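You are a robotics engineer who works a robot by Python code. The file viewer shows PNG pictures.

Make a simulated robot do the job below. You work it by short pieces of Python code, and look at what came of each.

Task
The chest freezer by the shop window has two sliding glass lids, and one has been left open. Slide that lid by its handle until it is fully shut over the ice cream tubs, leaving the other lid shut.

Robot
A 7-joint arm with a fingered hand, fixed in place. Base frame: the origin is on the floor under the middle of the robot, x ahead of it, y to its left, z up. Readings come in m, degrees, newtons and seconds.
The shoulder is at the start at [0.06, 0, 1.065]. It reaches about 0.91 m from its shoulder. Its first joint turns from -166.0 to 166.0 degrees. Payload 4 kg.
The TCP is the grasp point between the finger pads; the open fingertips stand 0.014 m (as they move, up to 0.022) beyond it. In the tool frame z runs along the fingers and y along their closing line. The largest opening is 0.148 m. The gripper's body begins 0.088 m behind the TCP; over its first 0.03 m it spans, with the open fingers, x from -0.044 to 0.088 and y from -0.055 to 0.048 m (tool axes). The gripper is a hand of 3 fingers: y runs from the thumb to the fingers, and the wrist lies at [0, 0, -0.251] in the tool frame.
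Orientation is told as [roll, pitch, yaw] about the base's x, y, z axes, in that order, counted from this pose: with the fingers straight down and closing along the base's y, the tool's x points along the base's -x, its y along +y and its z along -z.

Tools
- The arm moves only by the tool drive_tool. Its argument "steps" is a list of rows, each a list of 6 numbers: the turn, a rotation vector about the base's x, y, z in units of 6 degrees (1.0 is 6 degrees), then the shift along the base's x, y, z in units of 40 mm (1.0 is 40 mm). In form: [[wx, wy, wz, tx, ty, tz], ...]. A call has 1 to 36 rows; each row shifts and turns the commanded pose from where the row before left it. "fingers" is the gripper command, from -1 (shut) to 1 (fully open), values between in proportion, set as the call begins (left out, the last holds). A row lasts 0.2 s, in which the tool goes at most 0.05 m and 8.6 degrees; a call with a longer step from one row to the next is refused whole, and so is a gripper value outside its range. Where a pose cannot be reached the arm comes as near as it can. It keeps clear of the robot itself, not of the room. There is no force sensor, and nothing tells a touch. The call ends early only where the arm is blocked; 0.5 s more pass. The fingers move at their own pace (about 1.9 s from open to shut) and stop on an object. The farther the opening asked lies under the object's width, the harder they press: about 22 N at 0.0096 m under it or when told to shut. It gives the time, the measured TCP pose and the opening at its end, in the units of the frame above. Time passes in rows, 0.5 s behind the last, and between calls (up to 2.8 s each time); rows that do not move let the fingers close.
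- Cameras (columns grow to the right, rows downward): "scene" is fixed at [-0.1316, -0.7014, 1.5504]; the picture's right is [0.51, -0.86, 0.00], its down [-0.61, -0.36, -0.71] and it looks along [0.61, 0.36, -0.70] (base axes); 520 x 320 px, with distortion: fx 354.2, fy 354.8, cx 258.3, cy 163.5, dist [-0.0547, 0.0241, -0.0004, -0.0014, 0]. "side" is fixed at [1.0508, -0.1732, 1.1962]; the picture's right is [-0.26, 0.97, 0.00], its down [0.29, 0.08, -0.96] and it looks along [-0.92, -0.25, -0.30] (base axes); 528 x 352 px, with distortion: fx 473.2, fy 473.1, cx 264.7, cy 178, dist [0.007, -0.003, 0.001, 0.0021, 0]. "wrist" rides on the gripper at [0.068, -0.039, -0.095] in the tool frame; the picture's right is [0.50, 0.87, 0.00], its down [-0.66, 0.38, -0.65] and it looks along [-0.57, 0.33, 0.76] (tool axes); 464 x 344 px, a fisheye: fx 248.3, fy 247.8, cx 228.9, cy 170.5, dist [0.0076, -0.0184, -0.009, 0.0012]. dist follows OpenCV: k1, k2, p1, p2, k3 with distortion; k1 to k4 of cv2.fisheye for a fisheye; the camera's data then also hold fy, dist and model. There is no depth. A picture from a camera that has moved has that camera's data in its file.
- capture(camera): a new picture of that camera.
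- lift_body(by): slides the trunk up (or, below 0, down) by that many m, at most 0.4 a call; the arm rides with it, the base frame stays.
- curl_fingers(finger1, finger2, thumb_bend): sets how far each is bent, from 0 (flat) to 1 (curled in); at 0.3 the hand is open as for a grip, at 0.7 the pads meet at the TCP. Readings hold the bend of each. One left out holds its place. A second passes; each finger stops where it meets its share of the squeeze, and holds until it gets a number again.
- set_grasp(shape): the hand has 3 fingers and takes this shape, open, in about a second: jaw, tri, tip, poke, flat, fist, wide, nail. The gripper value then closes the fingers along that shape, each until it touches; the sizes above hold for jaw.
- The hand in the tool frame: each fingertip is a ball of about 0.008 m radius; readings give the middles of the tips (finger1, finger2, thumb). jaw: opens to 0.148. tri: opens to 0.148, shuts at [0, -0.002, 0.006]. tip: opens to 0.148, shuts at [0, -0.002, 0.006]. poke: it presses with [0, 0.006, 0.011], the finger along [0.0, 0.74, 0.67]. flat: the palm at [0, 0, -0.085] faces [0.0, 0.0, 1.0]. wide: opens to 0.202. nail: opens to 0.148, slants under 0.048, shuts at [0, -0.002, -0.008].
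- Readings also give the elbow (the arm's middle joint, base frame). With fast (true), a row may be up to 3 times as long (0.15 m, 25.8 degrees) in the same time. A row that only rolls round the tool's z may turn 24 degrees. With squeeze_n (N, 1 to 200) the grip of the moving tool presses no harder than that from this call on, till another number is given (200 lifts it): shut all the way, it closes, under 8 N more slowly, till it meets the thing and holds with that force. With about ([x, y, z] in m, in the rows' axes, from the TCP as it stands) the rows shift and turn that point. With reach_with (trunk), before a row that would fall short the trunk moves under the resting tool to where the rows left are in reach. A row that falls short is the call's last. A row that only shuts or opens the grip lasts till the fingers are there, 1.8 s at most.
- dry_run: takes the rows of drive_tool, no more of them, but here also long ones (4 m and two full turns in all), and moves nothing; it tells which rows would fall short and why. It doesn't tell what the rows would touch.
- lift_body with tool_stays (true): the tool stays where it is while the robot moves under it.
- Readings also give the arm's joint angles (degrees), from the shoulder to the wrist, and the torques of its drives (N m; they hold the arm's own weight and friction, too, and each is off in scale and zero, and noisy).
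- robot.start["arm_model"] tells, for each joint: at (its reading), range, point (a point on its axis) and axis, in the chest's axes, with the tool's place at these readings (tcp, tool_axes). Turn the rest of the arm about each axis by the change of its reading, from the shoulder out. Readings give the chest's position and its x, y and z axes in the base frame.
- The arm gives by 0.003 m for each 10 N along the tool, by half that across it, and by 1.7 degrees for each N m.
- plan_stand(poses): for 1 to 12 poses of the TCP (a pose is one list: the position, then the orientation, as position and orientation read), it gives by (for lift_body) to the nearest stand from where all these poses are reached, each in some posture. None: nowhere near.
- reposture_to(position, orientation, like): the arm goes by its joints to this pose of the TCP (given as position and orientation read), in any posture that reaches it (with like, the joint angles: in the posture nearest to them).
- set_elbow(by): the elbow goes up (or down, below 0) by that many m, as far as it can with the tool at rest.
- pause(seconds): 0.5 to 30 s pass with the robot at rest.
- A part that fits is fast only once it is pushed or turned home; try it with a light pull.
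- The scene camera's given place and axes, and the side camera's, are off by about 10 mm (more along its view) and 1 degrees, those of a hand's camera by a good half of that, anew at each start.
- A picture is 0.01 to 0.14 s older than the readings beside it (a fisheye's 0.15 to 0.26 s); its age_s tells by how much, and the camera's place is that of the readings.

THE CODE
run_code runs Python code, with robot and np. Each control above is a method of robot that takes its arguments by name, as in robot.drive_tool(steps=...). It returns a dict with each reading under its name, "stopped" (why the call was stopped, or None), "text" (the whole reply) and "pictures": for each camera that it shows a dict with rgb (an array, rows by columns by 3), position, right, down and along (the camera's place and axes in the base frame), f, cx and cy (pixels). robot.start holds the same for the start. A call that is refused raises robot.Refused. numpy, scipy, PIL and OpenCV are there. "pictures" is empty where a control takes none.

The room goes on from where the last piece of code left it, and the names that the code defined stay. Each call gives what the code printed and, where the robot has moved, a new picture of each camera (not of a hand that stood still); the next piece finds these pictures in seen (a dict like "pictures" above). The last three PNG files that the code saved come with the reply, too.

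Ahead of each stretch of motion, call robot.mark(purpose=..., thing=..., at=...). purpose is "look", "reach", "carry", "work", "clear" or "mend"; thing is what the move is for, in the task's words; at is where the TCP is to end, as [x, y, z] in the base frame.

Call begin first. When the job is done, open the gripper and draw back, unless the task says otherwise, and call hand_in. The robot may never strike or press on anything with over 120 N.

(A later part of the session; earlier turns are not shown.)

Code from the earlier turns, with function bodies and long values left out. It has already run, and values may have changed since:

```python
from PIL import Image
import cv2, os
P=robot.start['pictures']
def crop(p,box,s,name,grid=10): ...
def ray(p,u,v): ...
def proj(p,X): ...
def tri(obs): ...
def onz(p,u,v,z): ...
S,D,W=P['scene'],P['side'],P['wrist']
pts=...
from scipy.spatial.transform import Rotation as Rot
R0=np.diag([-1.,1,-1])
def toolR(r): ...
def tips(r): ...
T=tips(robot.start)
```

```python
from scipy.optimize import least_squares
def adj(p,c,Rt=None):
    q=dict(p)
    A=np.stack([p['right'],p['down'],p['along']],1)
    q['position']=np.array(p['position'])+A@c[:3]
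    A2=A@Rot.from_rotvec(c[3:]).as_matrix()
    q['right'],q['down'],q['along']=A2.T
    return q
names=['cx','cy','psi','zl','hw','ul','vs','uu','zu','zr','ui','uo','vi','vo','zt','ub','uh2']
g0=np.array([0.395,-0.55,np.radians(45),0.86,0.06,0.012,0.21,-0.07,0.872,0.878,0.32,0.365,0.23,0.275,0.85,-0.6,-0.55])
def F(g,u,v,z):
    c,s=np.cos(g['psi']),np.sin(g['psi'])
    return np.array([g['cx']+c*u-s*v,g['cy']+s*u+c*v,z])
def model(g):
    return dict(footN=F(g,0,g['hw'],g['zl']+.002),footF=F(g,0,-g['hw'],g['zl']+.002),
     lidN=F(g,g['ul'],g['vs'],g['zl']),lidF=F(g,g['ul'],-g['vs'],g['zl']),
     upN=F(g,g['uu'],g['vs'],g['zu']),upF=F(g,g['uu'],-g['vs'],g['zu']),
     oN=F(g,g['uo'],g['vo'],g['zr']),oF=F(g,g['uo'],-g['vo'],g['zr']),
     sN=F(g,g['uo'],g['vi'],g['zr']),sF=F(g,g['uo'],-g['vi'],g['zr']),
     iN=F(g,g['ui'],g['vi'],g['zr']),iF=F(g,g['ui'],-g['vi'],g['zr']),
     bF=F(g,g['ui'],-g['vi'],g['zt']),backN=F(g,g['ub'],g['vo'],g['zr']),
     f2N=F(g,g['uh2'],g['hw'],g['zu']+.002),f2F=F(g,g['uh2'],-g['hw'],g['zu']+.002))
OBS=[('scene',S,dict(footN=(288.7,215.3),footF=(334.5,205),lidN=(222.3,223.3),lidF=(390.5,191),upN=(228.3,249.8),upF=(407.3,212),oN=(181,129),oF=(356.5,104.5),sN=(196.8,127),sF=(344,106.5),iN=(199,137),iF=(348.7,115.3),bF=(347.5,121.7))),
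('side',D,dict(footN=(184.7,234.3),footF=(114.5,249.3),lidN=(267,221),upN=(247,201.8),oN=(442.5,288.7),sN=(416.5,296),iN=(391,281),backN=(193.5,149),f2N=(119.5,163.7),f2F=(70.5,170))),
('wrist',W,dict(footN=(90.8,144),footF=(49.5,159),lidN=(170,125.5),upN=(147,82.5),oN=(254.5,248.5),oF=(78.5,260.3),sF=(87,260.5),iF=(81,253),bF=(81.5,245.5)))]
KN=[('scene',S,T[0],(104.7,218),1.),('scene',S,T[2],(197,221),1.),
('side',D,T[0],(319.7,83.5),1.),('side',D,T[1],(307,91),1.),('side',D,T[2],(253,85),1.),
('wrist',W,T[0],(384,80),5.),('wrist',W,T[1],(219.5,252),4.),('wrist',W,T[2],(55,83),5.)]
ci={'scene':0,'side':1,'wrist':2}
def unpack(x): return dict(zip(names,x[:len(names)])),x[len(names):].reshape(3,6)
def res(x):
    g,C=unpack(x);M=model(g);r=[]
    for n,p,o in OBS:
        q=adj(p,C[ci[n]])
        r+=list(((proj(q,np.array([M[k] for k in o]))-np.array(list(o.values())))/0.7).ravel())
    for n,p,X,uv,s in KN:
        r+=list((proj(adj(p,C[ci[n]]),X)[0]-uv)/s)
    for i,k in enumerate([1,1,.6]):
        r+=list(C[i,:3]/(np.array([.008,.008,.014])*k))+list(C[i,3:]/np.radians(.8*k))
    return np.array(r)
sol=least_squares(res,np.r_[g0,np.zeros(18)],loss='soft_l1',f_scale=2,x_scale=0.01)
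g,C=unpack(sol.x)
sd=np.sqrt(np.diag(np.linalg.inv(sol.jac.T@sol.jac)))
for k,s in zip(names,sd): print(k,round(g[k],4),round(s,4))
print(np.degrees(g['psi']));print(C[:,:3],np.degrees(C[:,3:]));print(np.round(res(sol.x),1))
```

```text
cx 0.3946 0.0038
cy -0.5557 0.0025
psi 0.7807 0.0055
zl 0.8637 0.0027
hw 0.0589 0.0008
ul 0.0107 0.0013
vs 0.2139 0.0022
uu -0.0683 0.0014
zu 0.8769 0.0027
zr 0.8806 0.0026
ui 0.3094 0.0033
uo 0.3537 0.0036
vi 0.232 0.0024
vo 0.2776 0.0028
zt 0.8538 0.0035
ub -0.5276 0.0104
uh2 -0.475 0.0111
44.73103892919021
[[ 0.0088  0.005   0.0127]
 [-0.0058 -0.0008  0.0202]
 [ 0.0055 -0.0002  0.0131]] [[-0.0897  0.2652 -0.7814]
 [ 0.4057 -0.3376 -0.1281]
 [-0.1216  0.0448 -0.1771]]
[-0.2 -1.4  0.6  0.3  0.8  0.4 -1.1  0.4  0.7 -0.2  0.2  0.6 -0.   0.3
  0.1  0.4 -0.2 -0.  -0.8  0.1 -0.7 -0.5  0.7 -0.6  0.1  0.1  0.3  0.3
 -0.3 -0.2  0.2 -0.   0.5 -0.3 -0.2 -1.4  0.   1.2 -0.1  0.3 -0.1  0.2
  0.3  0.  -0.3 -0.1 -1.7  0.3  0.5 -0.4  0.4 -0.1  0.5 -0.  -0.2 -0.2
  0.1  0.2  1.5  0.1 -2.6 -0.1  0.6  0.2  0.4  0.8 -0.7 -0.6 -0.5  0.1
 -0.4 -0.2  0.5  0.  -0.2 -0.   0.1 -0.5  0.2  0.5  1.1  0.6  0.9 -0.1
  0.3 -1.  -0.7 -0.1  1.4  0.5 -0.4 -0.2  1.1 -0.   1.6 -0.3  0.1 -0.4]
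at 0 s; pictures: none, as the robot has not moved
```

```python
Sa,Da,Wa=adj(S,C[0]),adj(D,C[1]),adj(W,C[2])
U=np.array([np.cos(g['psi']),np.sin(g['psi']),0]);V=np.array([-U[1],U[0],0]);O=np.array([g['cx'],g['cy'],0])
def onu(p,a,b,u=0):
    o,d=ray(p,a,b);t=(u-(o-O)@U)/(d@U);X=o+t*d
    return np.array([(X-O)@U,(X-O)@V,X[2]])
for uv in [(150,215.5),(150,218.8),(150,222.3),(130,224.3),(170,217.3),(121,229.5),(178,220)]: print('side',uv,onu(Da,*uv))
for uv in [(312,197.3),(312,199.6),(312,201.8),(300,202.8),(326,196.8)]: print('scene',uv,onu(Sa,*uv))
for uv in [(66,161),(76,156.3),(55,166)]: print('wrist',uv,onu(Wa,*uv))
def rows_from(ps,Rs):
    out=[]
    for i in range(1,len(ps)):
        w=np.degrees(Rot.from_matrix(Rs[i]@Rs[i-1].T).as_rotvec())/6
        out.append([float(a) for a in np.r_[w,(ps[i]-ps[i-1])/0.04]])
    return out
yaw=np.degrees(g['psi'])-90
Rg=Rot.from_euler('z',yaw,degrees=True).as_matrix()@R0
p0=np.array(robot.start['position']);Rs0=toolR(robot.start)
G=O+U*0.0045+[0,0,0.903]
way=[p0,G+[0,0,.08],G,G+U*.15,G+U*.305,G+U*.305+[0,0,.12]]
r=robot.dry_run(steps=rows_from(way,[Rs0]+[Rg]*5));print(r['text'])
```

```text
side (150, 215.5) [-0.      0.0018  0.9112]
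side (150, 218.8) [-0.      0.0014  0.9056]
side (150, 222.3) [-0.      0.001   0.8996]
side (130, 224.3) [-0.     -0.0311  0.9025]
side (170, 217.3) [-0.      0.0348  0.9018]
side (121, 229.5) [-0.     -0.0458  0.8966]
side (178, 220) [-0.      0.0482  0.8943]
scene (312, 197.3) [-0.      0.0064  0.9136]
scene (312, 199.6) [0.     0.0052 0.905 ]
scene (312, 201.8) [0.     0.0042 0.8967]
scene (300, 202.8) [-0.      0.0341  0.9015]
scene (326, 196.8) [ 0.     -0.0293  0.9055]
wrist (66, 161) [-0.      0.0177  0.8984]
wrist (76, 156.3) [0.     0.0415 0.8936]
wrist (55, 166) [ 0.     -0.0115  0.9028]
would fall short: row 1, 5 (row 1: the arm is stretched; short by 0.005 m and 1.0 degrees; no clear posture reaches the last pose from here; it does with the tool turned by [0.0, -30.0, 0.0] degrees about the base axes; with reach_with the robot looks for a place from which the rows are in reach)
fingertips at the last pose, as now bent (base frame): [[0.594, -0.257, 1.017], [0.694, -0.358, 1.017], [0.557, -0.394, 1.017]]
at 0 s; pictures: scene, wrist, side
```

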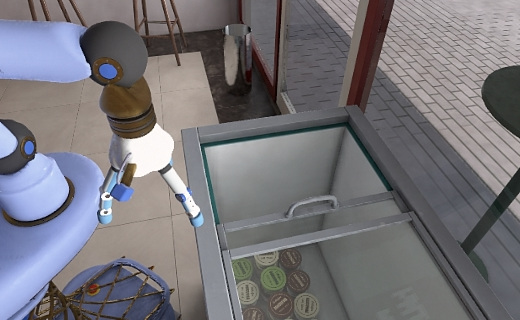

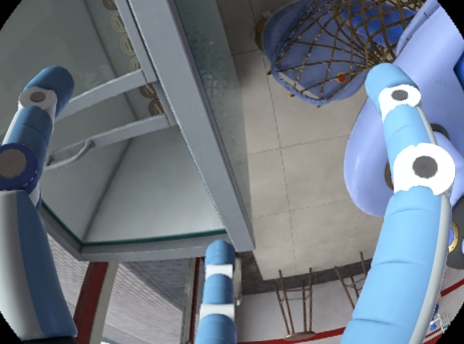

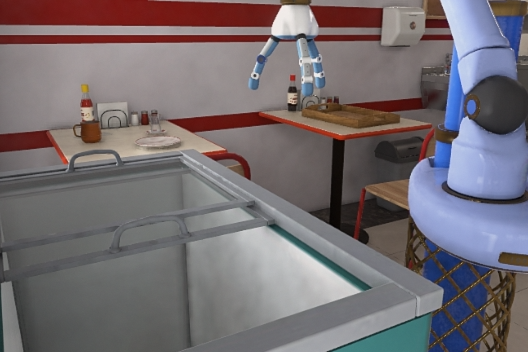

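```python
tilt=14
Rg=Rot.from_rotvec(-U*np.radians(tilt)).as_matrix()@Rot.from_euler('z',yaw,degrees=True).as_matrix()@R0
print(Rg, Rg[:,2]@V)
G=O+U*0.0045+V*0.006+[0,0,0.910]
pre=G-Rg[:,2]*0.06
def smooth(pa,Ra,pb,Rb,n):
    t=np.linspace(0,1,n+1);s=t*t*(3-2*t)
    w=Rot.from_matrix(Rb@Ra.T).as_rotvec()
    return [pa+(pb-pa)*k for k in s],[Rot.from_rotvec(w*k).as_matrix()@Ra for k in s]
ps,Rs=smooth(p0,Rs0,pre,Rg,12)
rows1=rows_from(ps,Rs)
print(np.linalg.norm(np.array(rows1)[:,:3],axis=1).max()*6,np.linalg.norm(np.array(rows1)[:,3:],axis=1).max()*.04)
way=[pre,G]+[G+U*k for k in np.linspace(.03,.31,10)]+[G+U*.305-Rg[:,2]*.06,G+U*.305+V*.08+[0,0,.13]]
r=robot.dry_run(steps=rows1+rows_from(way,[Rg]*len(way)));print(r['text'])
```

```text
[[-0.6829  0.7104  0.1703]
 [ 0.6893  0.7038 -0.1719]
 [-0.2419 -0.     -0.9703]] -0.2419218955996677
5.853274046803284 0.04253016907646396
every row is in reach
fingertips at the last pose, as now bent (base frame): [[0.536, -0.199, 1.017], [0.633, -0.297, 1.051], [0.497, -0.335, 1.034]]
at 0 s; pictures: scene, wrist, side
```

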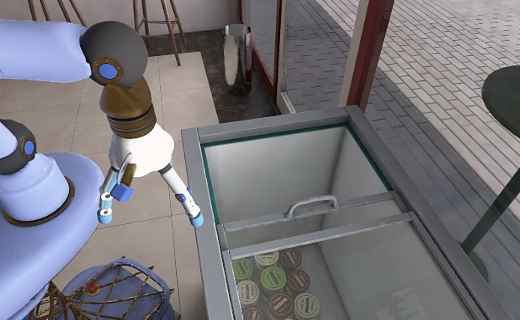

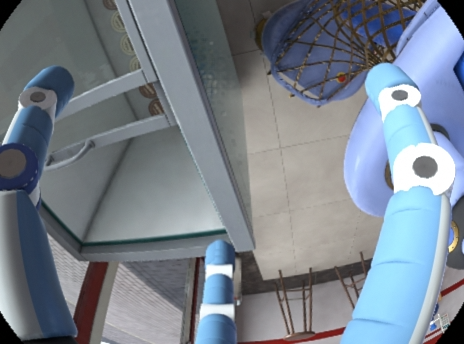

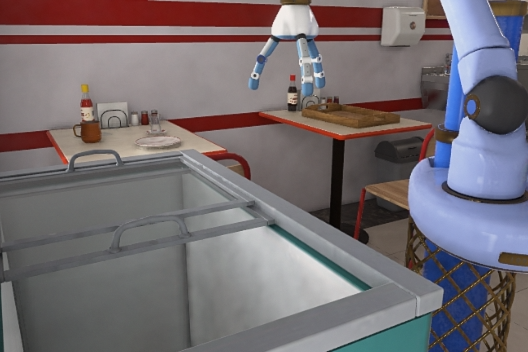

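```python
robot.mark(purpose="reach",thing="handle of the open freezer lid",at=[float(a) for a in G])
r1=robot.drive_tool(steps=rows1,fingers=0.0)
print(r1['text']);print(pre, Rot.from_matrix(Rg@R0.T).as_euler('xyz',degrees=True))
cmd_p,cmd_R=pre.copy(),Rg.copy()
```

```text
clock: 3.0
position: [0.3828, -0.5364, 0.9681]
orientation: [0.0, -13.9, -45.3]
finger_gap: 0.0739
shape: jaw
bend: [0.5, 0.5, 0.5]
fingertips: [[0.0391, 0.0225, 0.0067], [-0.0391, 0.0221, 0.0058], [0.0003, -0.0454, 0.0066]]
joint angles: [-91.6, -53.0, -124.8, 68.5, -44.4, 64.5, -81.0]
joint torques: [0.43, 22.74, 7.32, -5.99, -0.12, -0.23, 0.01]
elbow: [0.0991, -0.2799, 1.2486]
joints allow a turn about the tool's z of: [260.0, -100.0]
trunk travel left (down, up): [-0.5, 0.09]
chest position: [-0.0008, 0.0004, 1.0638]
chest axes: [[1.0, 0.0, 0.0001], [0.0, 1.0, 0.0], [-0.0001, 0.0, 1.0]]
[ 0.3834 -0.538   0.9682] [  0.    -14.    -45.269]
at 3 s; pictures: scene, wrist, side
```

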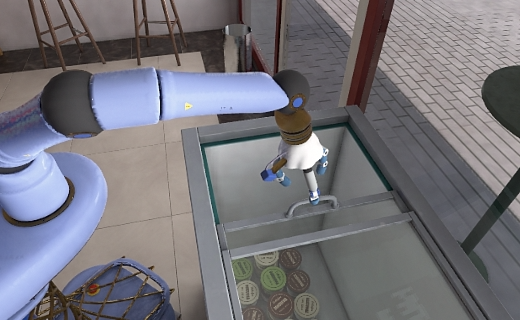

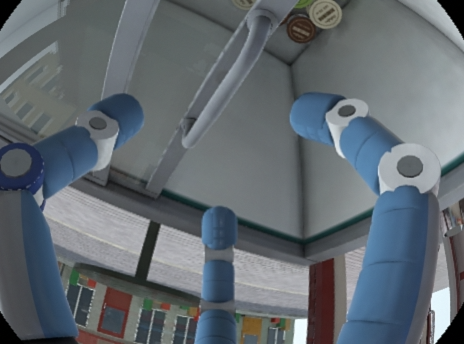

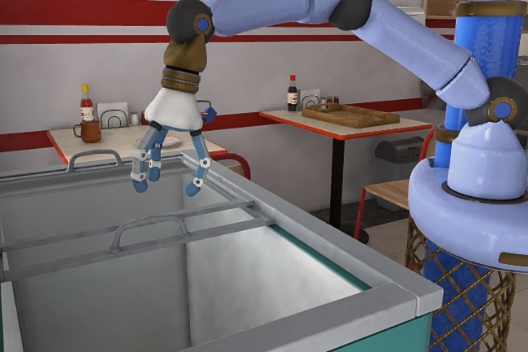

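```python
P1=dict(seen);T1=tips(r1)
def overlay(p,box,s,name,pts):
    crop(p,box,s,name);a=np.array(Image.open(name))
    for u,v in proj(p,np.array(pts)):
        cv2.circle(a,(int((u-box[0]+.5)*s),int((v-box[1]+.5)*s)),3,(255,0,0),-1)
    Image.fromarray(a).save(name)
def hp(g,du=0): return [F(g,du,v,z) for v,z in [(0,.9055),(.032,.902),(-.032,.902),(.047,.895),(-.047,.895)]]
pp=list(model(g).values())+hp(g)+list(T1)
overlay(adj(P1['wrist'],C[2]),(70,0,370,280),4,'a.png',pp)
overlay(adj(P1['side'],C[1]),(90,140,230,265),9,'b.png',pp)
overlay(adj(P1['scene'],C[0]),(250,135,360,230),11,'c.png',pp)
print(T1)
```

```text
[[ 0.3732 -0.4947  0.9522]
 [ 0.4262 -0.5488  0.9719]
 [ 0.3514 -0.5693  0.9616]]
at 3 s; pictures: a.png, b.png, c.png
```

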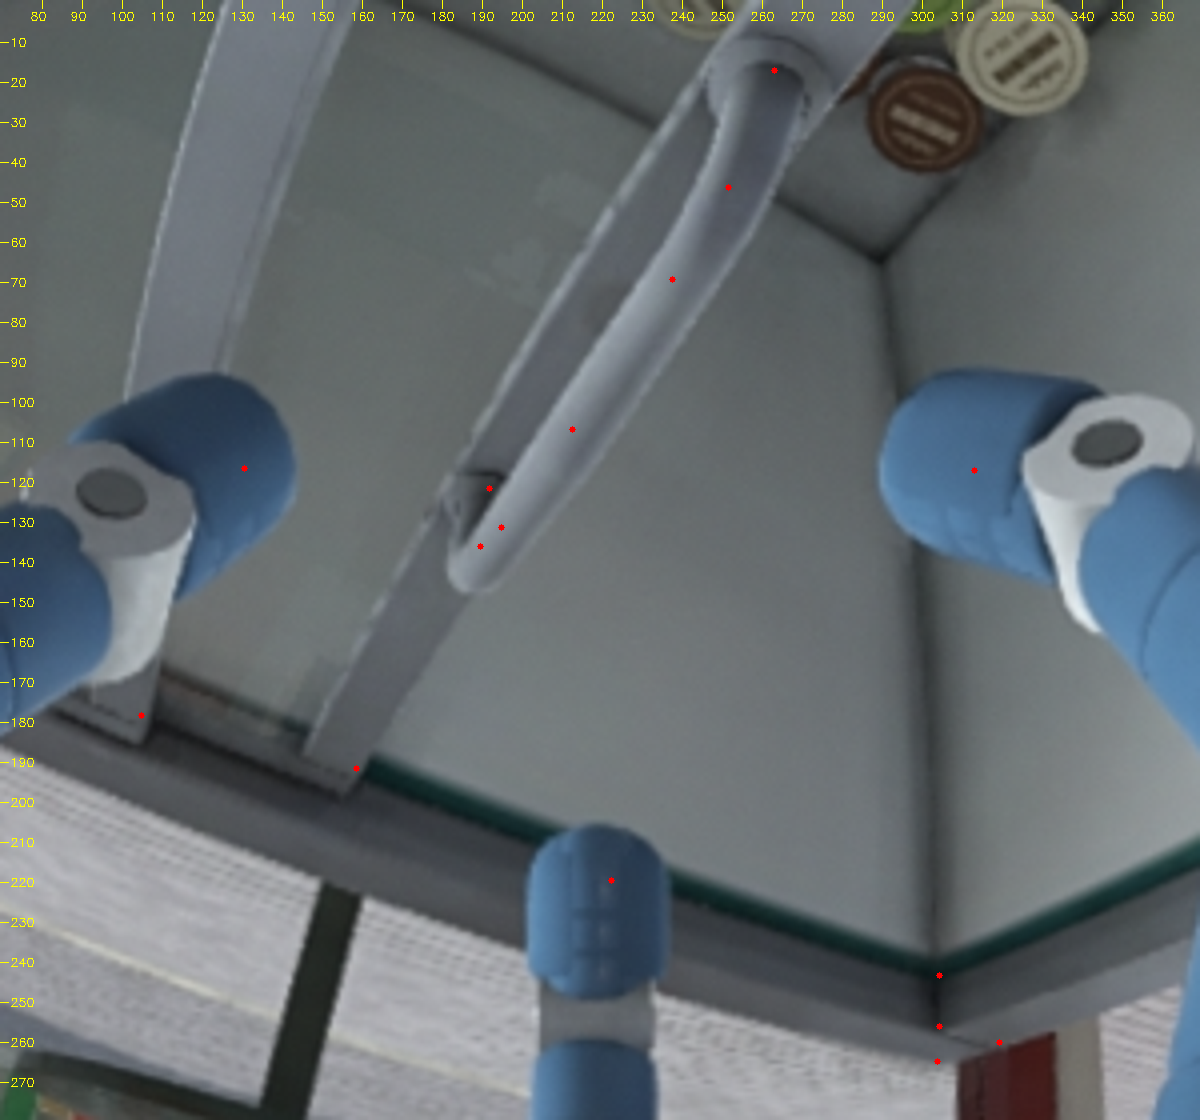

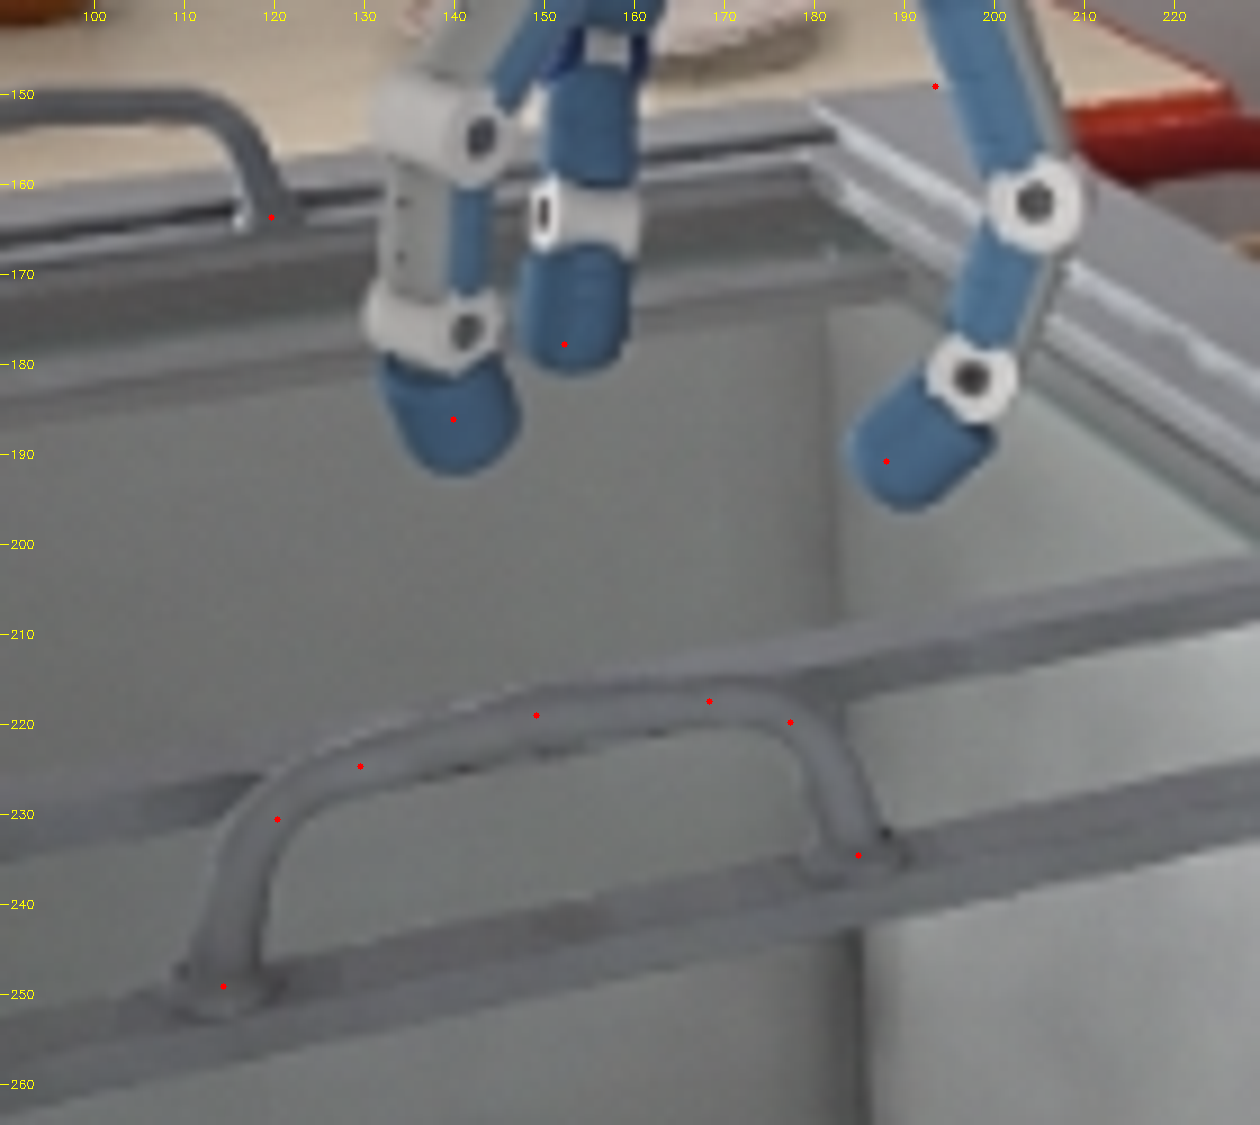

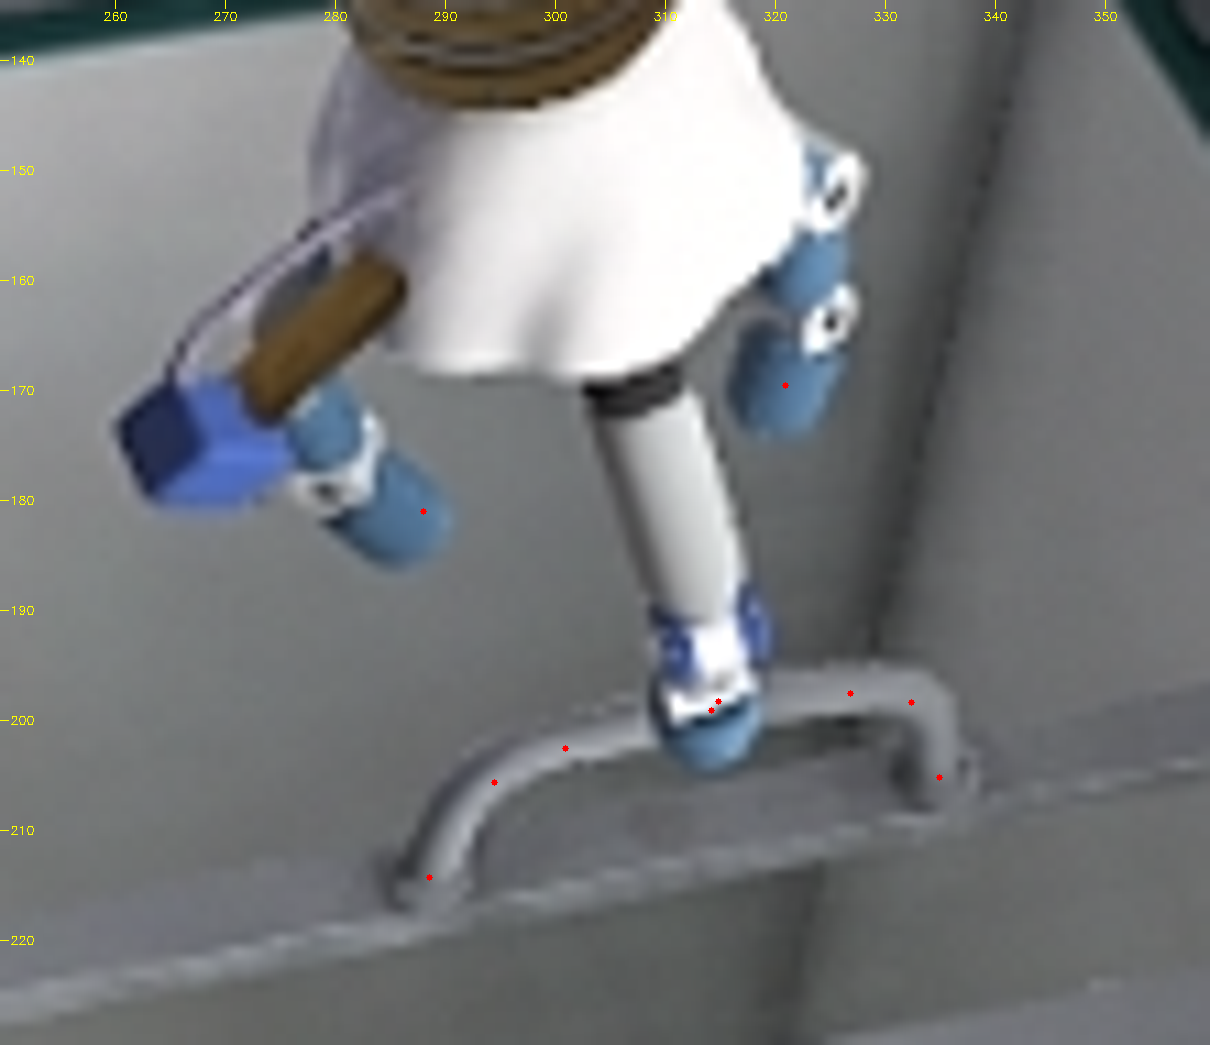

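```python
W1,S1,D1=P1['wrist'],P1['scene'],P1['side']
OBS.append(('wrist',W1,dict(footN=(261.5,22),footF=(189.5,124),lidF=(159,194.3),upF=(105,181.5),iF=(304,256.5),bF=(304,244),sF=(319,262))))
KN+=[('scene',S1,T1[0],(286.7,181.5),1.),('scene',S1,T1[1],(320,170.3),1.),('scene',S1,T1[2],(313.7,200),1.),
('side',D1,T1[0],(189,191),1.),('side',D1,T1[1],(140.3,186.5),1.),('side',D1,T1[2],(153,176.5),1.),
('wrist',W1,T1[0],(309,114),5.),('wrist',W1,T1[1],(219.5,220),4.),('wrist',W1,T1[2],(124,114),5.)]
sol=least_squares(res,sol.x,loss='soft_l1',f_scale=2,x_scale=0.01)
g,C=unpack(sol.x)
sd=np.sqrt(np.diag(np.linalg.inv(sol.jac.T@sol.jac)))
for k,s in zip(names,sd): print(k,round(g[k],4),round(s,4))
print(np.degrees(g['psi']));print(C[:,:3],np.degrees(C[:,3:]));print(np.round(res(sol.x),1))
Sa,Da,Wa=adj(S,C[0]),adj(D,C[1]),adj(W,C[2])
U=np.array([np.cos(g['psi']),np.sin(g['psi']),0]);V=np.array([-U[1],U[0],0]);O=np.array([g['cx'],g['cy'],0])
for uv in [(150,215.5),(150,218.8),(150,222.3),(130,224.3),(170,217.3)]: print('side',uv,onu(Da,*uv))
print(O,U,G)
```

```text
cx 0.3972 0.001
cy -0.5573 0.0008
psi 0.7848 0.0027
zl 0.8634 0.001
hw 0.0592 0.0005
ul 0.0112 0.0009
vs 0.2166 0.0008
uu -0.0685 0.0009
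zu 0.8774 0.0012
zr 0.88 0.0014
ui 0.3117 0.0017
uo 0.3563 0.0017
vi 0.2339 0.001
vo 0.2799 0.0012
zt 0.8524 0.002
ub -0.5289 0.0088
uh2 -0.4737 0.0095
44.965036928710035
[[ 0.0105  0.0018  0.0069]
 [-0.0031 -0.002   0.0142]
 [ 0.0066 -0.0005  0.0124]] [[-0.2082  0.2176 -1.0067]
 [ 0.2998 -0.553  -0.0751]
 [-0.0995 -0.0509 -0.4245]]
[-0.  -1.4  0.6  0.4  0.3  0.3 -0.8  0.3  0.2 -0.4  0.6  0.3 -0.1  0.3
  0.1  0.5 -0.3 -0.  -0.8  0.2 -0.8 -0.6  0.7 -0.5  0.   0.4 -0.4  0.3
 -0.7 -0.   0.6 -0.5  0.9 -1.2 -0.3 -1.5 -0.   1.2 -0.1  0.3 -0.1  0.1
  0.2  0.1 -0.6  0.1 -2.6  0.7  0.  -0.2  0.4  0.4 -0.1  0.4 -0.1  0.5
  0.1  0.2  1.4  0.1 -2.6 -0.1  0.7 -0.  -0.8 -0.9  2.4  0.7 -0.2 -1.
  0.2 -1.2 -0.   0.9 -0.   0.4 -0.1 -1.3  1.   0.9 -1.1 -0.2 -0.4  0.3
 -0.4  0.1  1.   0.3 -0.6  0.3 -0.3 -0.4  0.2  0.6  0.5  0.2 -0.   0.1
 -0.  -1.  -0.3 -0.3  0.8 -0.4  0.4  1.3  0.4  0.9  0.3 -0.   1.1  0.7
  1.3  0.2  0.5 -0.3  0.3 -1.3 -0.4 -0.3  1.   0.4 -0.7 -0.1  1.4 -0.1
  1.5 -0.2 -0.1 -0.9]
side (150, 215.5) [0.     0.0026 0.9113]
side (150, 218.8) [0.     0.0022 0.9056]
side (150, 222.3) [0.     0.0017 0.8995]
side (130, 224.3) [ 0.     -0.0306  0.9026]
side (170, 217.3) [0.     0.0358 0.9016]
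[ 0.3972 -0.5573  0.    ] [0.7075 0.7067 0.    ] [ 0.3936 -0.5483  0.91  ]
at 3 s; pictures: none, as the robot has not moved
```

```python
yaw=np.degrees(g['psi'])-90
Rg=Rot.from_rotvec(-U*np.radians(tilt)).as_matrix()@Rot.from_euler('z',yaw,degrees=True).as_matrix()@R0
G=O+U*0.004+V*0.004+[0,0,0.906]
robot.mark(purpose="reach",thing="handle of the open freezer lid",at=[float(a) for a in G])
ps,Rs=smooth(cmd_p,cmd_R,G,Rg,5)
r2=robot.drive_tool(steps=rows_from(ps,Rs));cmd_p,cmd_R=G.copy(),Rg.copy()
print(r2['text'])
if r2['stopped'] is None and np.linalg.norm(np.array(r2['position'])-G)<0.005:
    r3=robot.drive_tool(steps=[[0]*6],fingers=-1)
    print(r3['text'])
    def uvz(X): X=np.atleast_2d(X);return np.stack([(X-O)@U,(X-O)@V,X[:,2]],1)
    print(uvz(tips(r3)),uvz(r3['position']))
```

```text
clock: 4.4
position: [0.3973, -0.55, 0.9049]
orientation: [0.0, -13.9, -45.2]
finger_gap: 0.0739
shape: jaw
bend: [0.5, 0.5, 0.5]
fingertips: [[0.0391, 0.0225, 0.0067], [-0.0391, 0.0221, 0.0058], [0.0003, -0.0454, 0.0066]]
joint angles: [-93.9, -60.8, -125.5, 66.5, -50.5, 60.6, -78.9]
joint torques: [0.44, 24.06, 7.24, -5.44, -0.07, -0.23, -0.02]
elbow: [0.1076, -0.3024, 1.2114]
joints allow a turn about the tool's z of: [260.0, -100.0]
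trunk travel left (down, up): [-0.5, 0.09]
chest position: [-0.0006, -0.0002, 1.0665]
chest axes: [[1.0, 0.0, -0.0001], [0.0, 1.0, 0.0001], [0.0001, -0.0001, 1.0]]
clock: 7.4
position: [0.3977, -0.5498, 0.9019]
orientation: [0.0, -13.8, -45.2]
finger_gap: 0.013
shape: jaw
bend: [0.71, 0.71, 0.67]
fingertips: [[0.0063, 0.0066, 0.0037], [-0.0053, 0.0063, 0.0026], [0.0003, -0.0127, 0.0053]]
joint angles: [-93.9, -61.0, -125.6, 66.6, -50.6, 60.4, -78.8]
joint torques: [1.78, 30.7, 9.84, -9.03, -0.64, -0.83, -0.01]
elbow: [0.1113, -0.3003, 1.2094]
joints allow a turn about the tool's z of: [260.0, -100.0]
trunk travel left (down, up): [-0.5, 0.09]
chest position: [-0.0001, -0.0006, 1.0664]
chest axes: [[1.0, 0.0001, -0.0005], [-0.0001, 1.0, 0.0005], [0.0005, -0.0005, 1.0]]
[[ 0.0122  0.0101  0.8968]
 [ 0.0119 -0.0009  0.9006]
 [-0.0071  0.004   0.8967]] [[0.0056 0.0049 0.9019]]
at 7 s; pictures: scene, wrist, side
```

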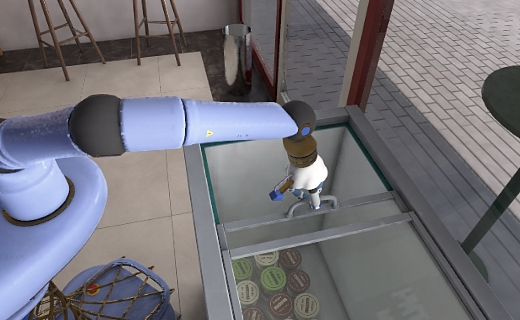

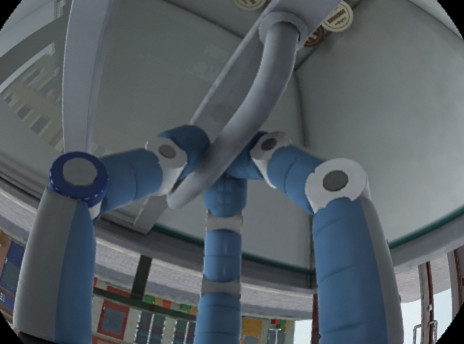

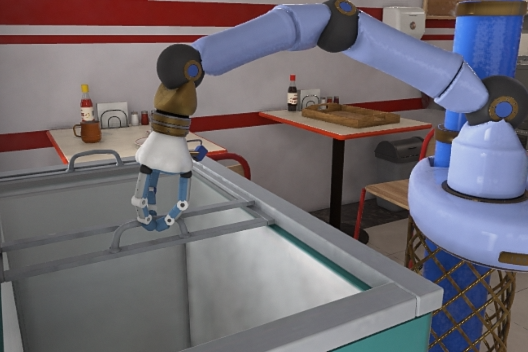

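```python
P2=dict(seen);T2=tips(r3)
pp=list(model(g).values())+hp(g)+list(T2)
overlay(adj(P2['wrist'],C[2]),(70,0,370,280),4,'a.png',pp)
overlay(adj(P2['side'],C[1]),(90,160,230,265),9,'b.png',pp)
am=robot.start['arm_model']
def fk(q):
    pts=[np.array(a) for a in am['point']];ax=[np.array(a) for a in am['axis']];tcp=np.array(am['tcp'])
    for i in range(7):
        R=Rot.from_rotvec(ax[i]/np.linalg.norm(ax[i])*np.radians(q[i]-am['at'][i])).as_matrix()
        for j in range(i+1,7): pts[j]=pts[i]+R@(pts[j]-pts[i]);ax[j]=R@ax[j]
        tcp=pts[i]+R@(tcp-pts[i])
    J=np.array([np.r_[np.cross(ax[i],tcp-pts[i]),ax[i]] for i in range(7)]).T
    return tcp,J
def dF(ra,rb):
    _,J=fk(rb['joint angles']);dt=np.array(rb['joint torques'])-ra['joint torques']
    f=np.linalg.lstsq(J[:3].T,dt,rcond=None)[0];return np.array([f@U,f@V,f[2]])
print(dF(r2,r3))
way=[G]+[G+U*k for k in np.linspace(.03,.31,10)]
print(robot.dry_run(steps=rows_from(way,[Rg]*len(way)))['text'])
```

```text
[-1.8272 -0.1623 11.494 ]
every row is in reach
fingertips at the last pose, as now bent (base frame): [[0.617, -0.324, 0.901], [0.626, -0.33, 0.905], [0.609, -0.341, 0.901]]
at 7 s; pictures: scene, wrist, side, a.png, b.png
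```

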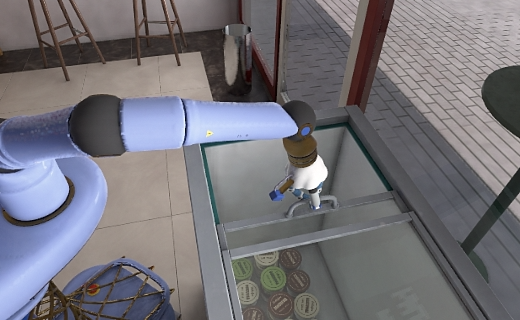

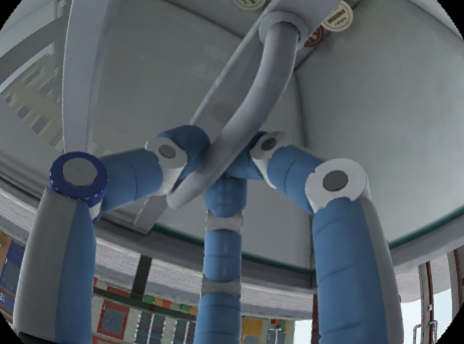

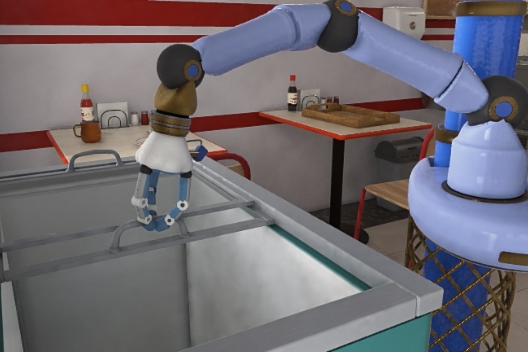

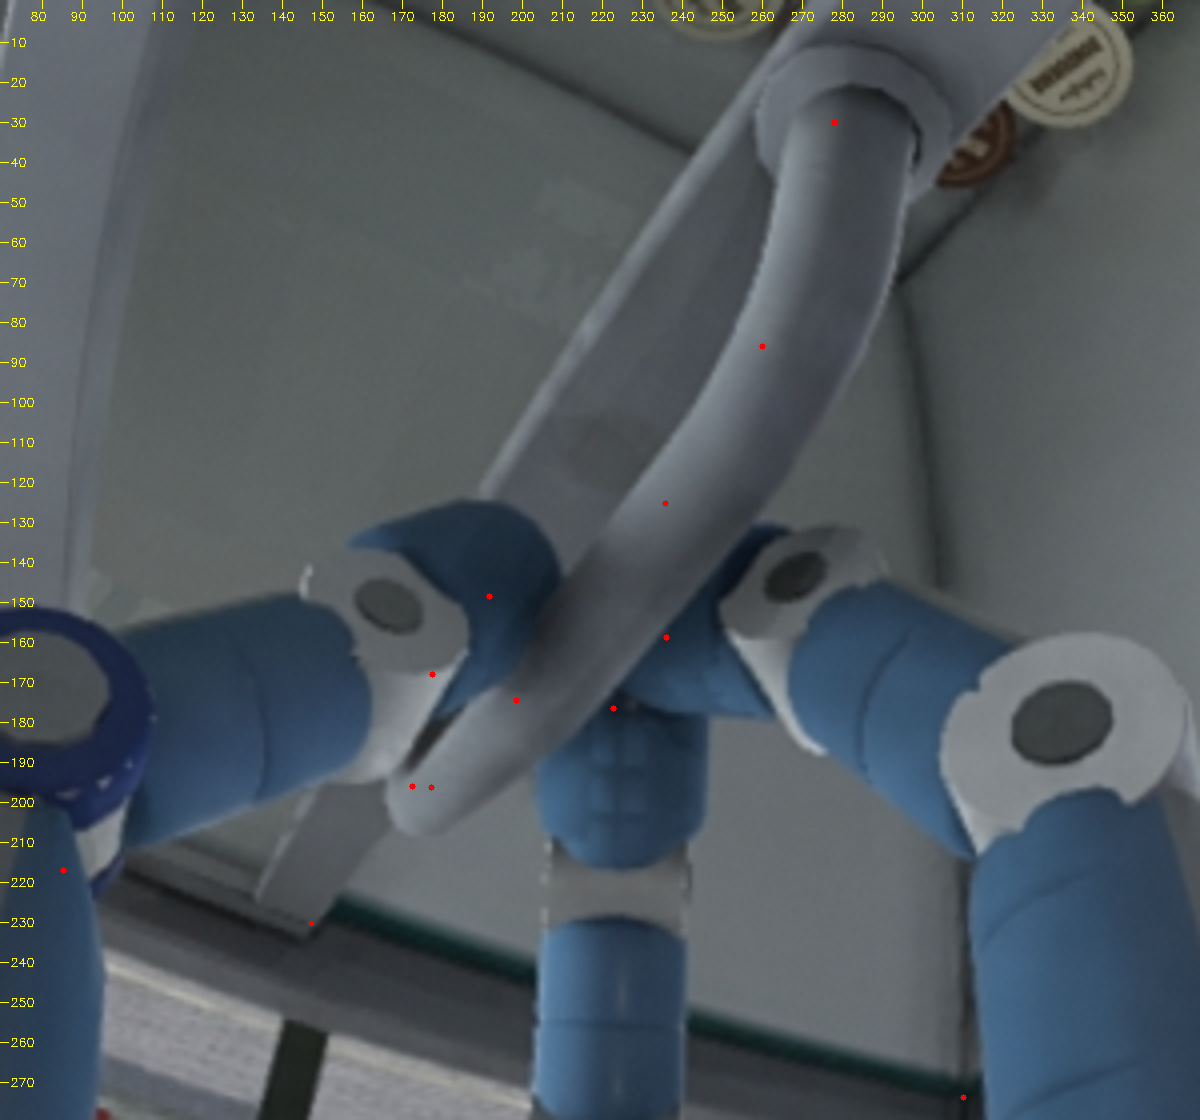

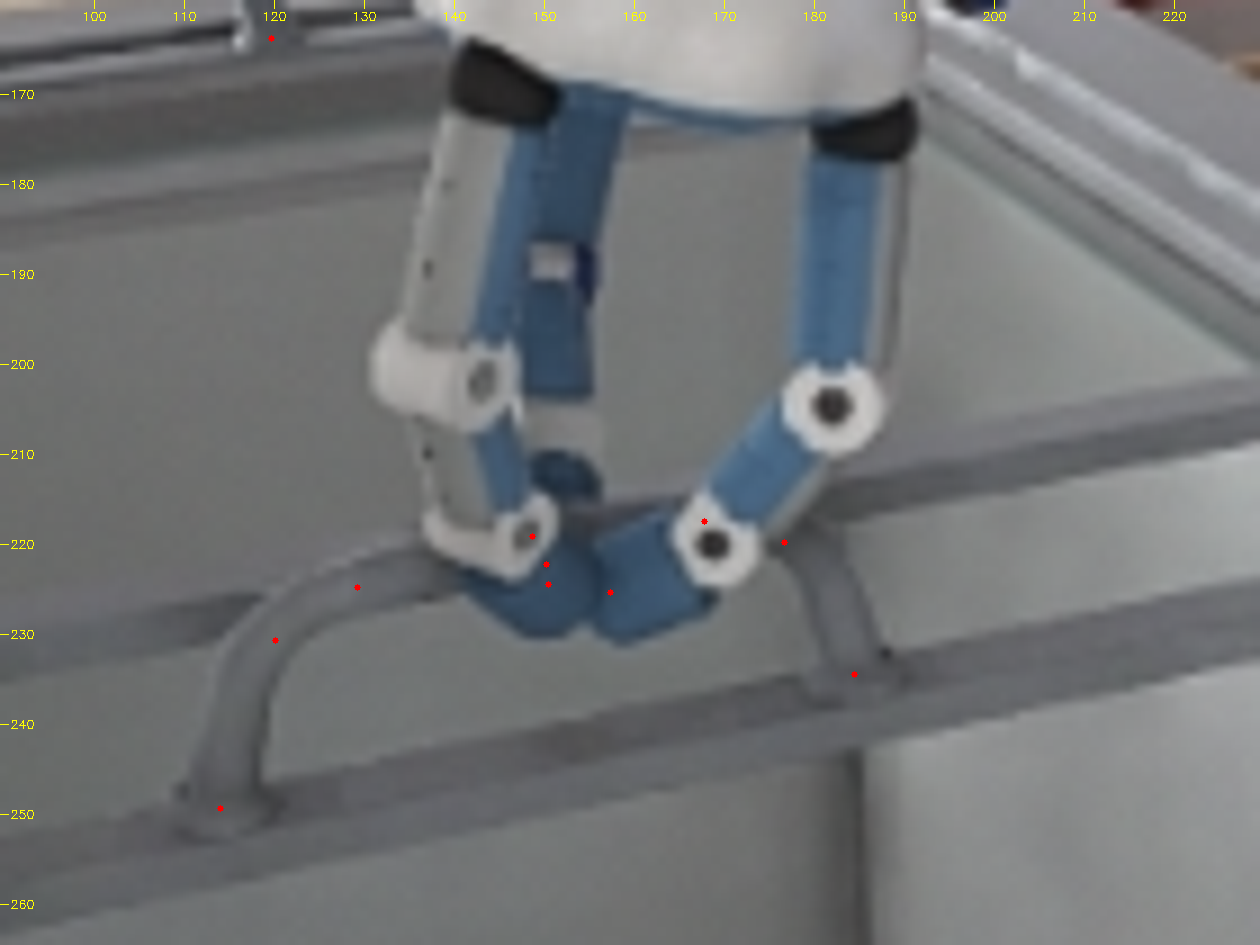

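```python
robot.mark(purpose="work",thing="slide the open freezer lid shut by its handle",at=[float(a) for a in G+U*0.303])
tgt=G+U*0.28
ps,Rs=smooth(cmd_p,cmd_R,tgt,Rg,16)
r4=robot.drive_tool(steps=rows_from(ps,Rs));cmd_p=tgt.copy()
print(r4['text']);print(uvz(tips(r4)),uvz(r4['position']),uvz(cmd_p))
```

```text
clock: 11.0
position: [0.5957, -0.3524, 0.9014]
orientation: [0.0, -13.8, -45.3]
finger_gap: 0.0118
shape: jaw
bend: [0.71, 0.72, 0.66]
fingertips: [[0.0062, 0.0049, 0.0032], [-0.0043, 0.0066, 0.0019], [0.0002, -0.0124, 0.0051]]
joint angles: [-121.3, -60.2, -125.8, 67.9, -56.9, 63.0, -48.2]
joint torques: [-0.85, 31.74, 12.2, -9.24, -0.68, -1.66, -0.04]
elbow: [0.2434, -0.2435, 1.2125]
joints allow a turn about the tool's z of: [230.0, -130.0]
trunk travel left (down, up): [-0.5, 0.09]
chest position: [0.0002, 0.0006, 1.0641]
chest axes: [[1.0, 0.0001, -0.0005], [-0.0001, 1.0, 0.0004], [0.0005, -0.0004, 1.0]]
[[0.2901 0.0099 0.8968]
 [0.2918 0.     0.9006]
 [0.2728 0.0037 0.8964]] [[0.2852 0.0047 0.9014]] [[0.284 0.004 0.906]]
at 11 s; pictures: scene, wrist, side
```

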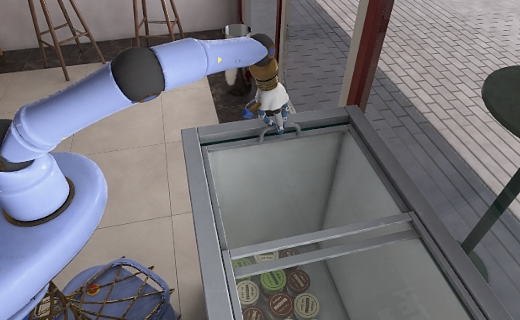

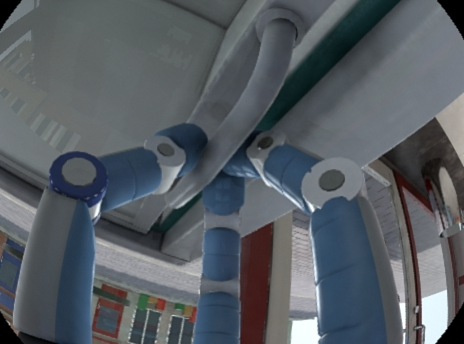

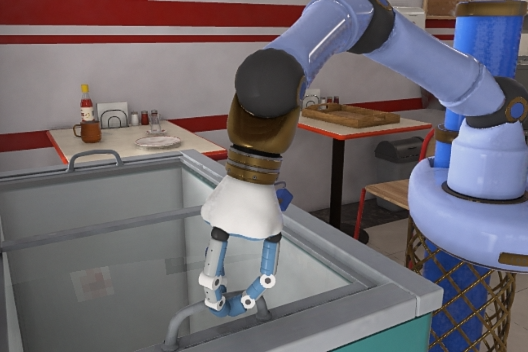

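```python
P3=dict(seen)
crop(P3['wrist'],(120,0,420,280),4,'a.png')
crop(P3['side'],(150,255,400,352),6,'b.png')
crop(P3['scene'],(190,100,430,280),6,'c.png')
print(dF(r3,r4))
```

```text
[ 4.2628 -1.3225  1.7616]
at 11 s; pictures: a.png, b.png, c.png
```

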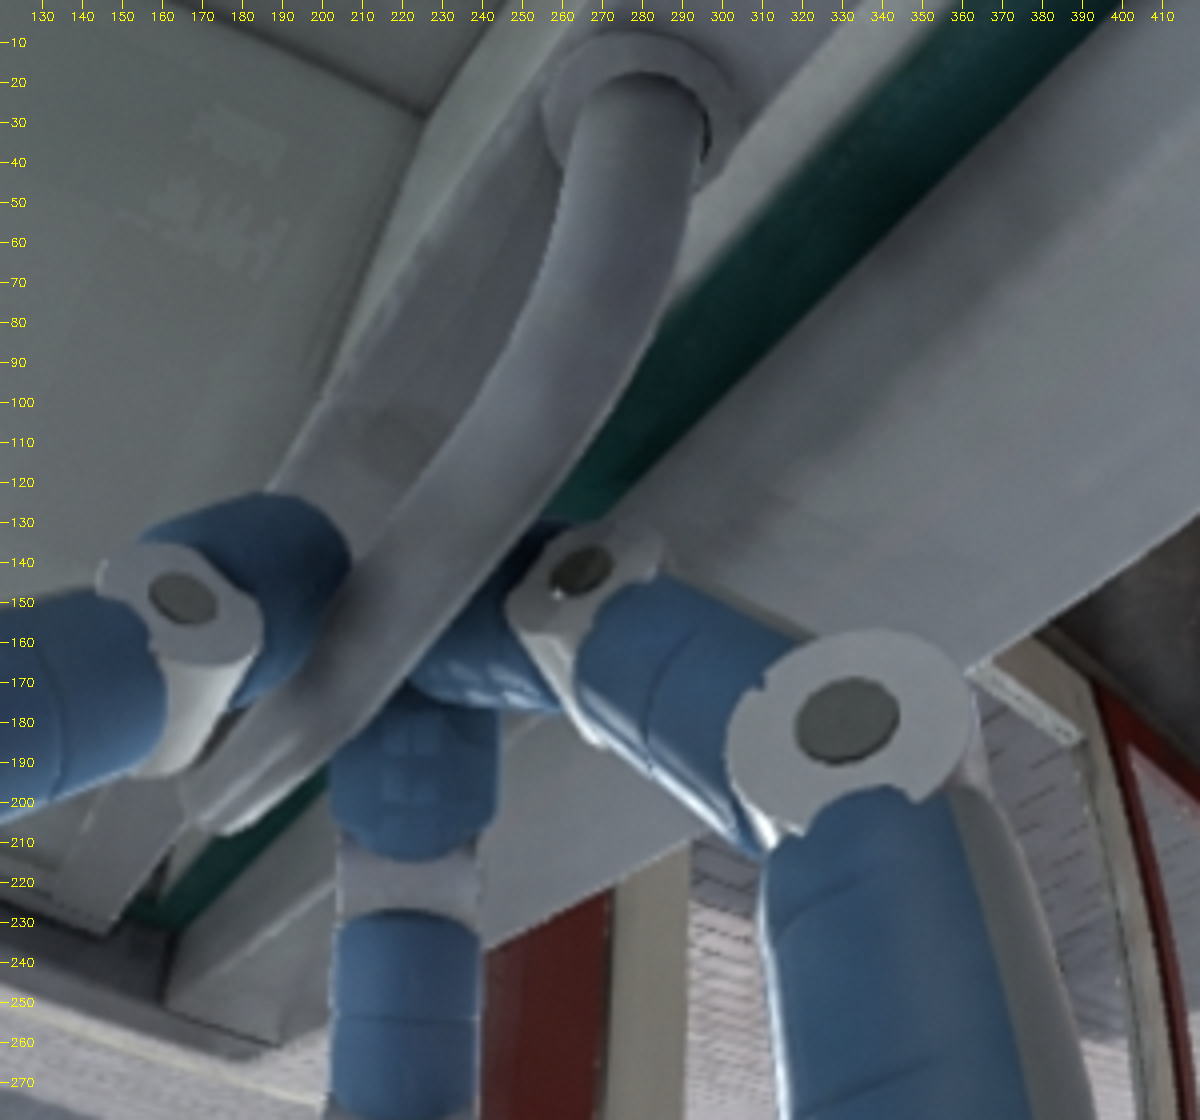

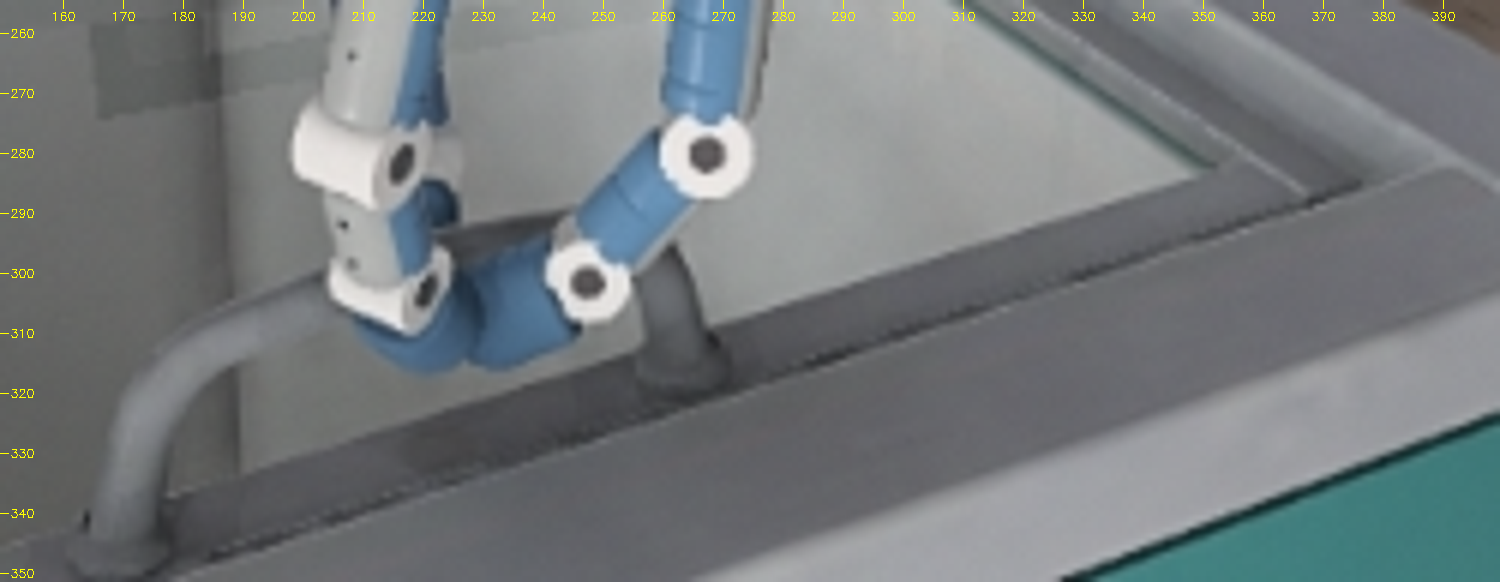

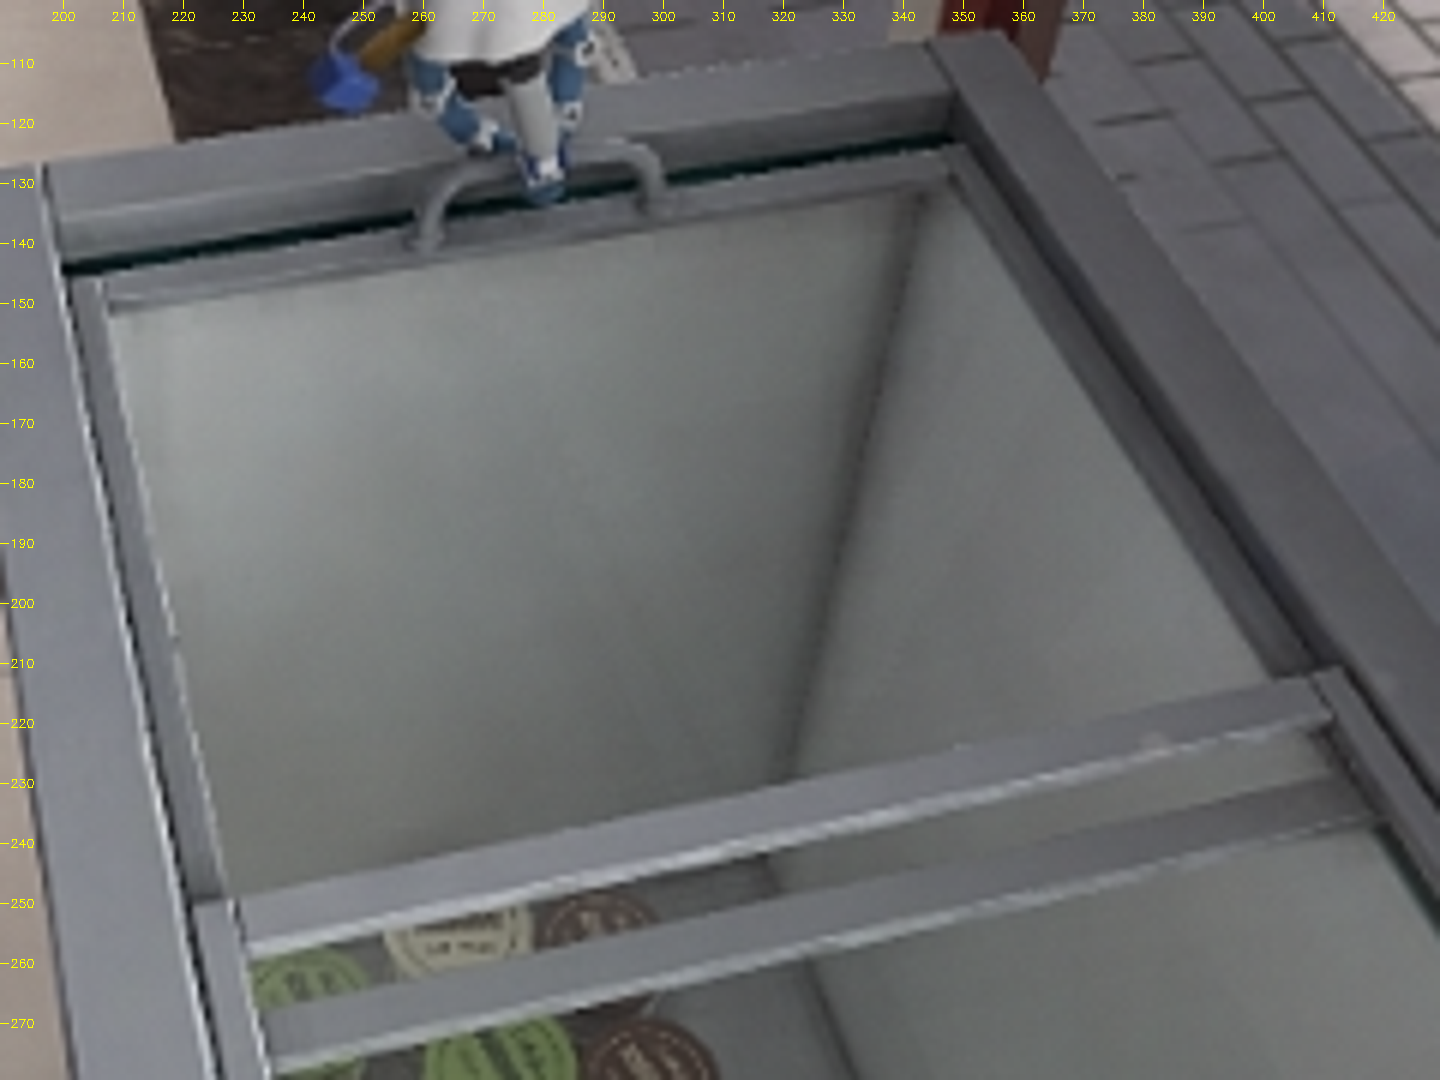

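```python
W3=adj(P3['wrist'],C[2])
for n,uv,z in [('lid edge',(336,0.5),g['zl']),('lid edge',(310,25),g['zl']),('lid edge far',(147,231),g['zl']),('lid back',(200,100),g['zl']),
  ('wall foot',(398,1),g['zt']),('wall foot',(330,69),g['zt']),('wall foot',(280,121),g['zt']),('wall foot',(164,232),g['zt']),('wall top',(161,249.5),g['zr']),('outer',(400,139.5),g['zr'])]:
    print(n,uvz(onz(W3,*uv,z)))
```

```text
lid edge [[0.2903 0.0835 0.8634]]
lid edge [[0.289  0.0673 0.8634]]
lid edge far [[ 0.2901 -0.2206  0.8634]]
lid back [[0.2684 0.0024 0.8634]]
wall foot [[0.316  0.1068 0.8524]]
wall foot [[0.3163 0.053  0.8524]]
wall foot [[0.3174 0.0077 0.8524]]
wall foot [[ 0.3142 -0.2325  0.8524]]
wall top [[ 0.3146 -0.2237  0.88  ]]
outer [[0.36   0.0582 0.88  ]]
at 11 s; pictures: none, as the robot has not moved
```

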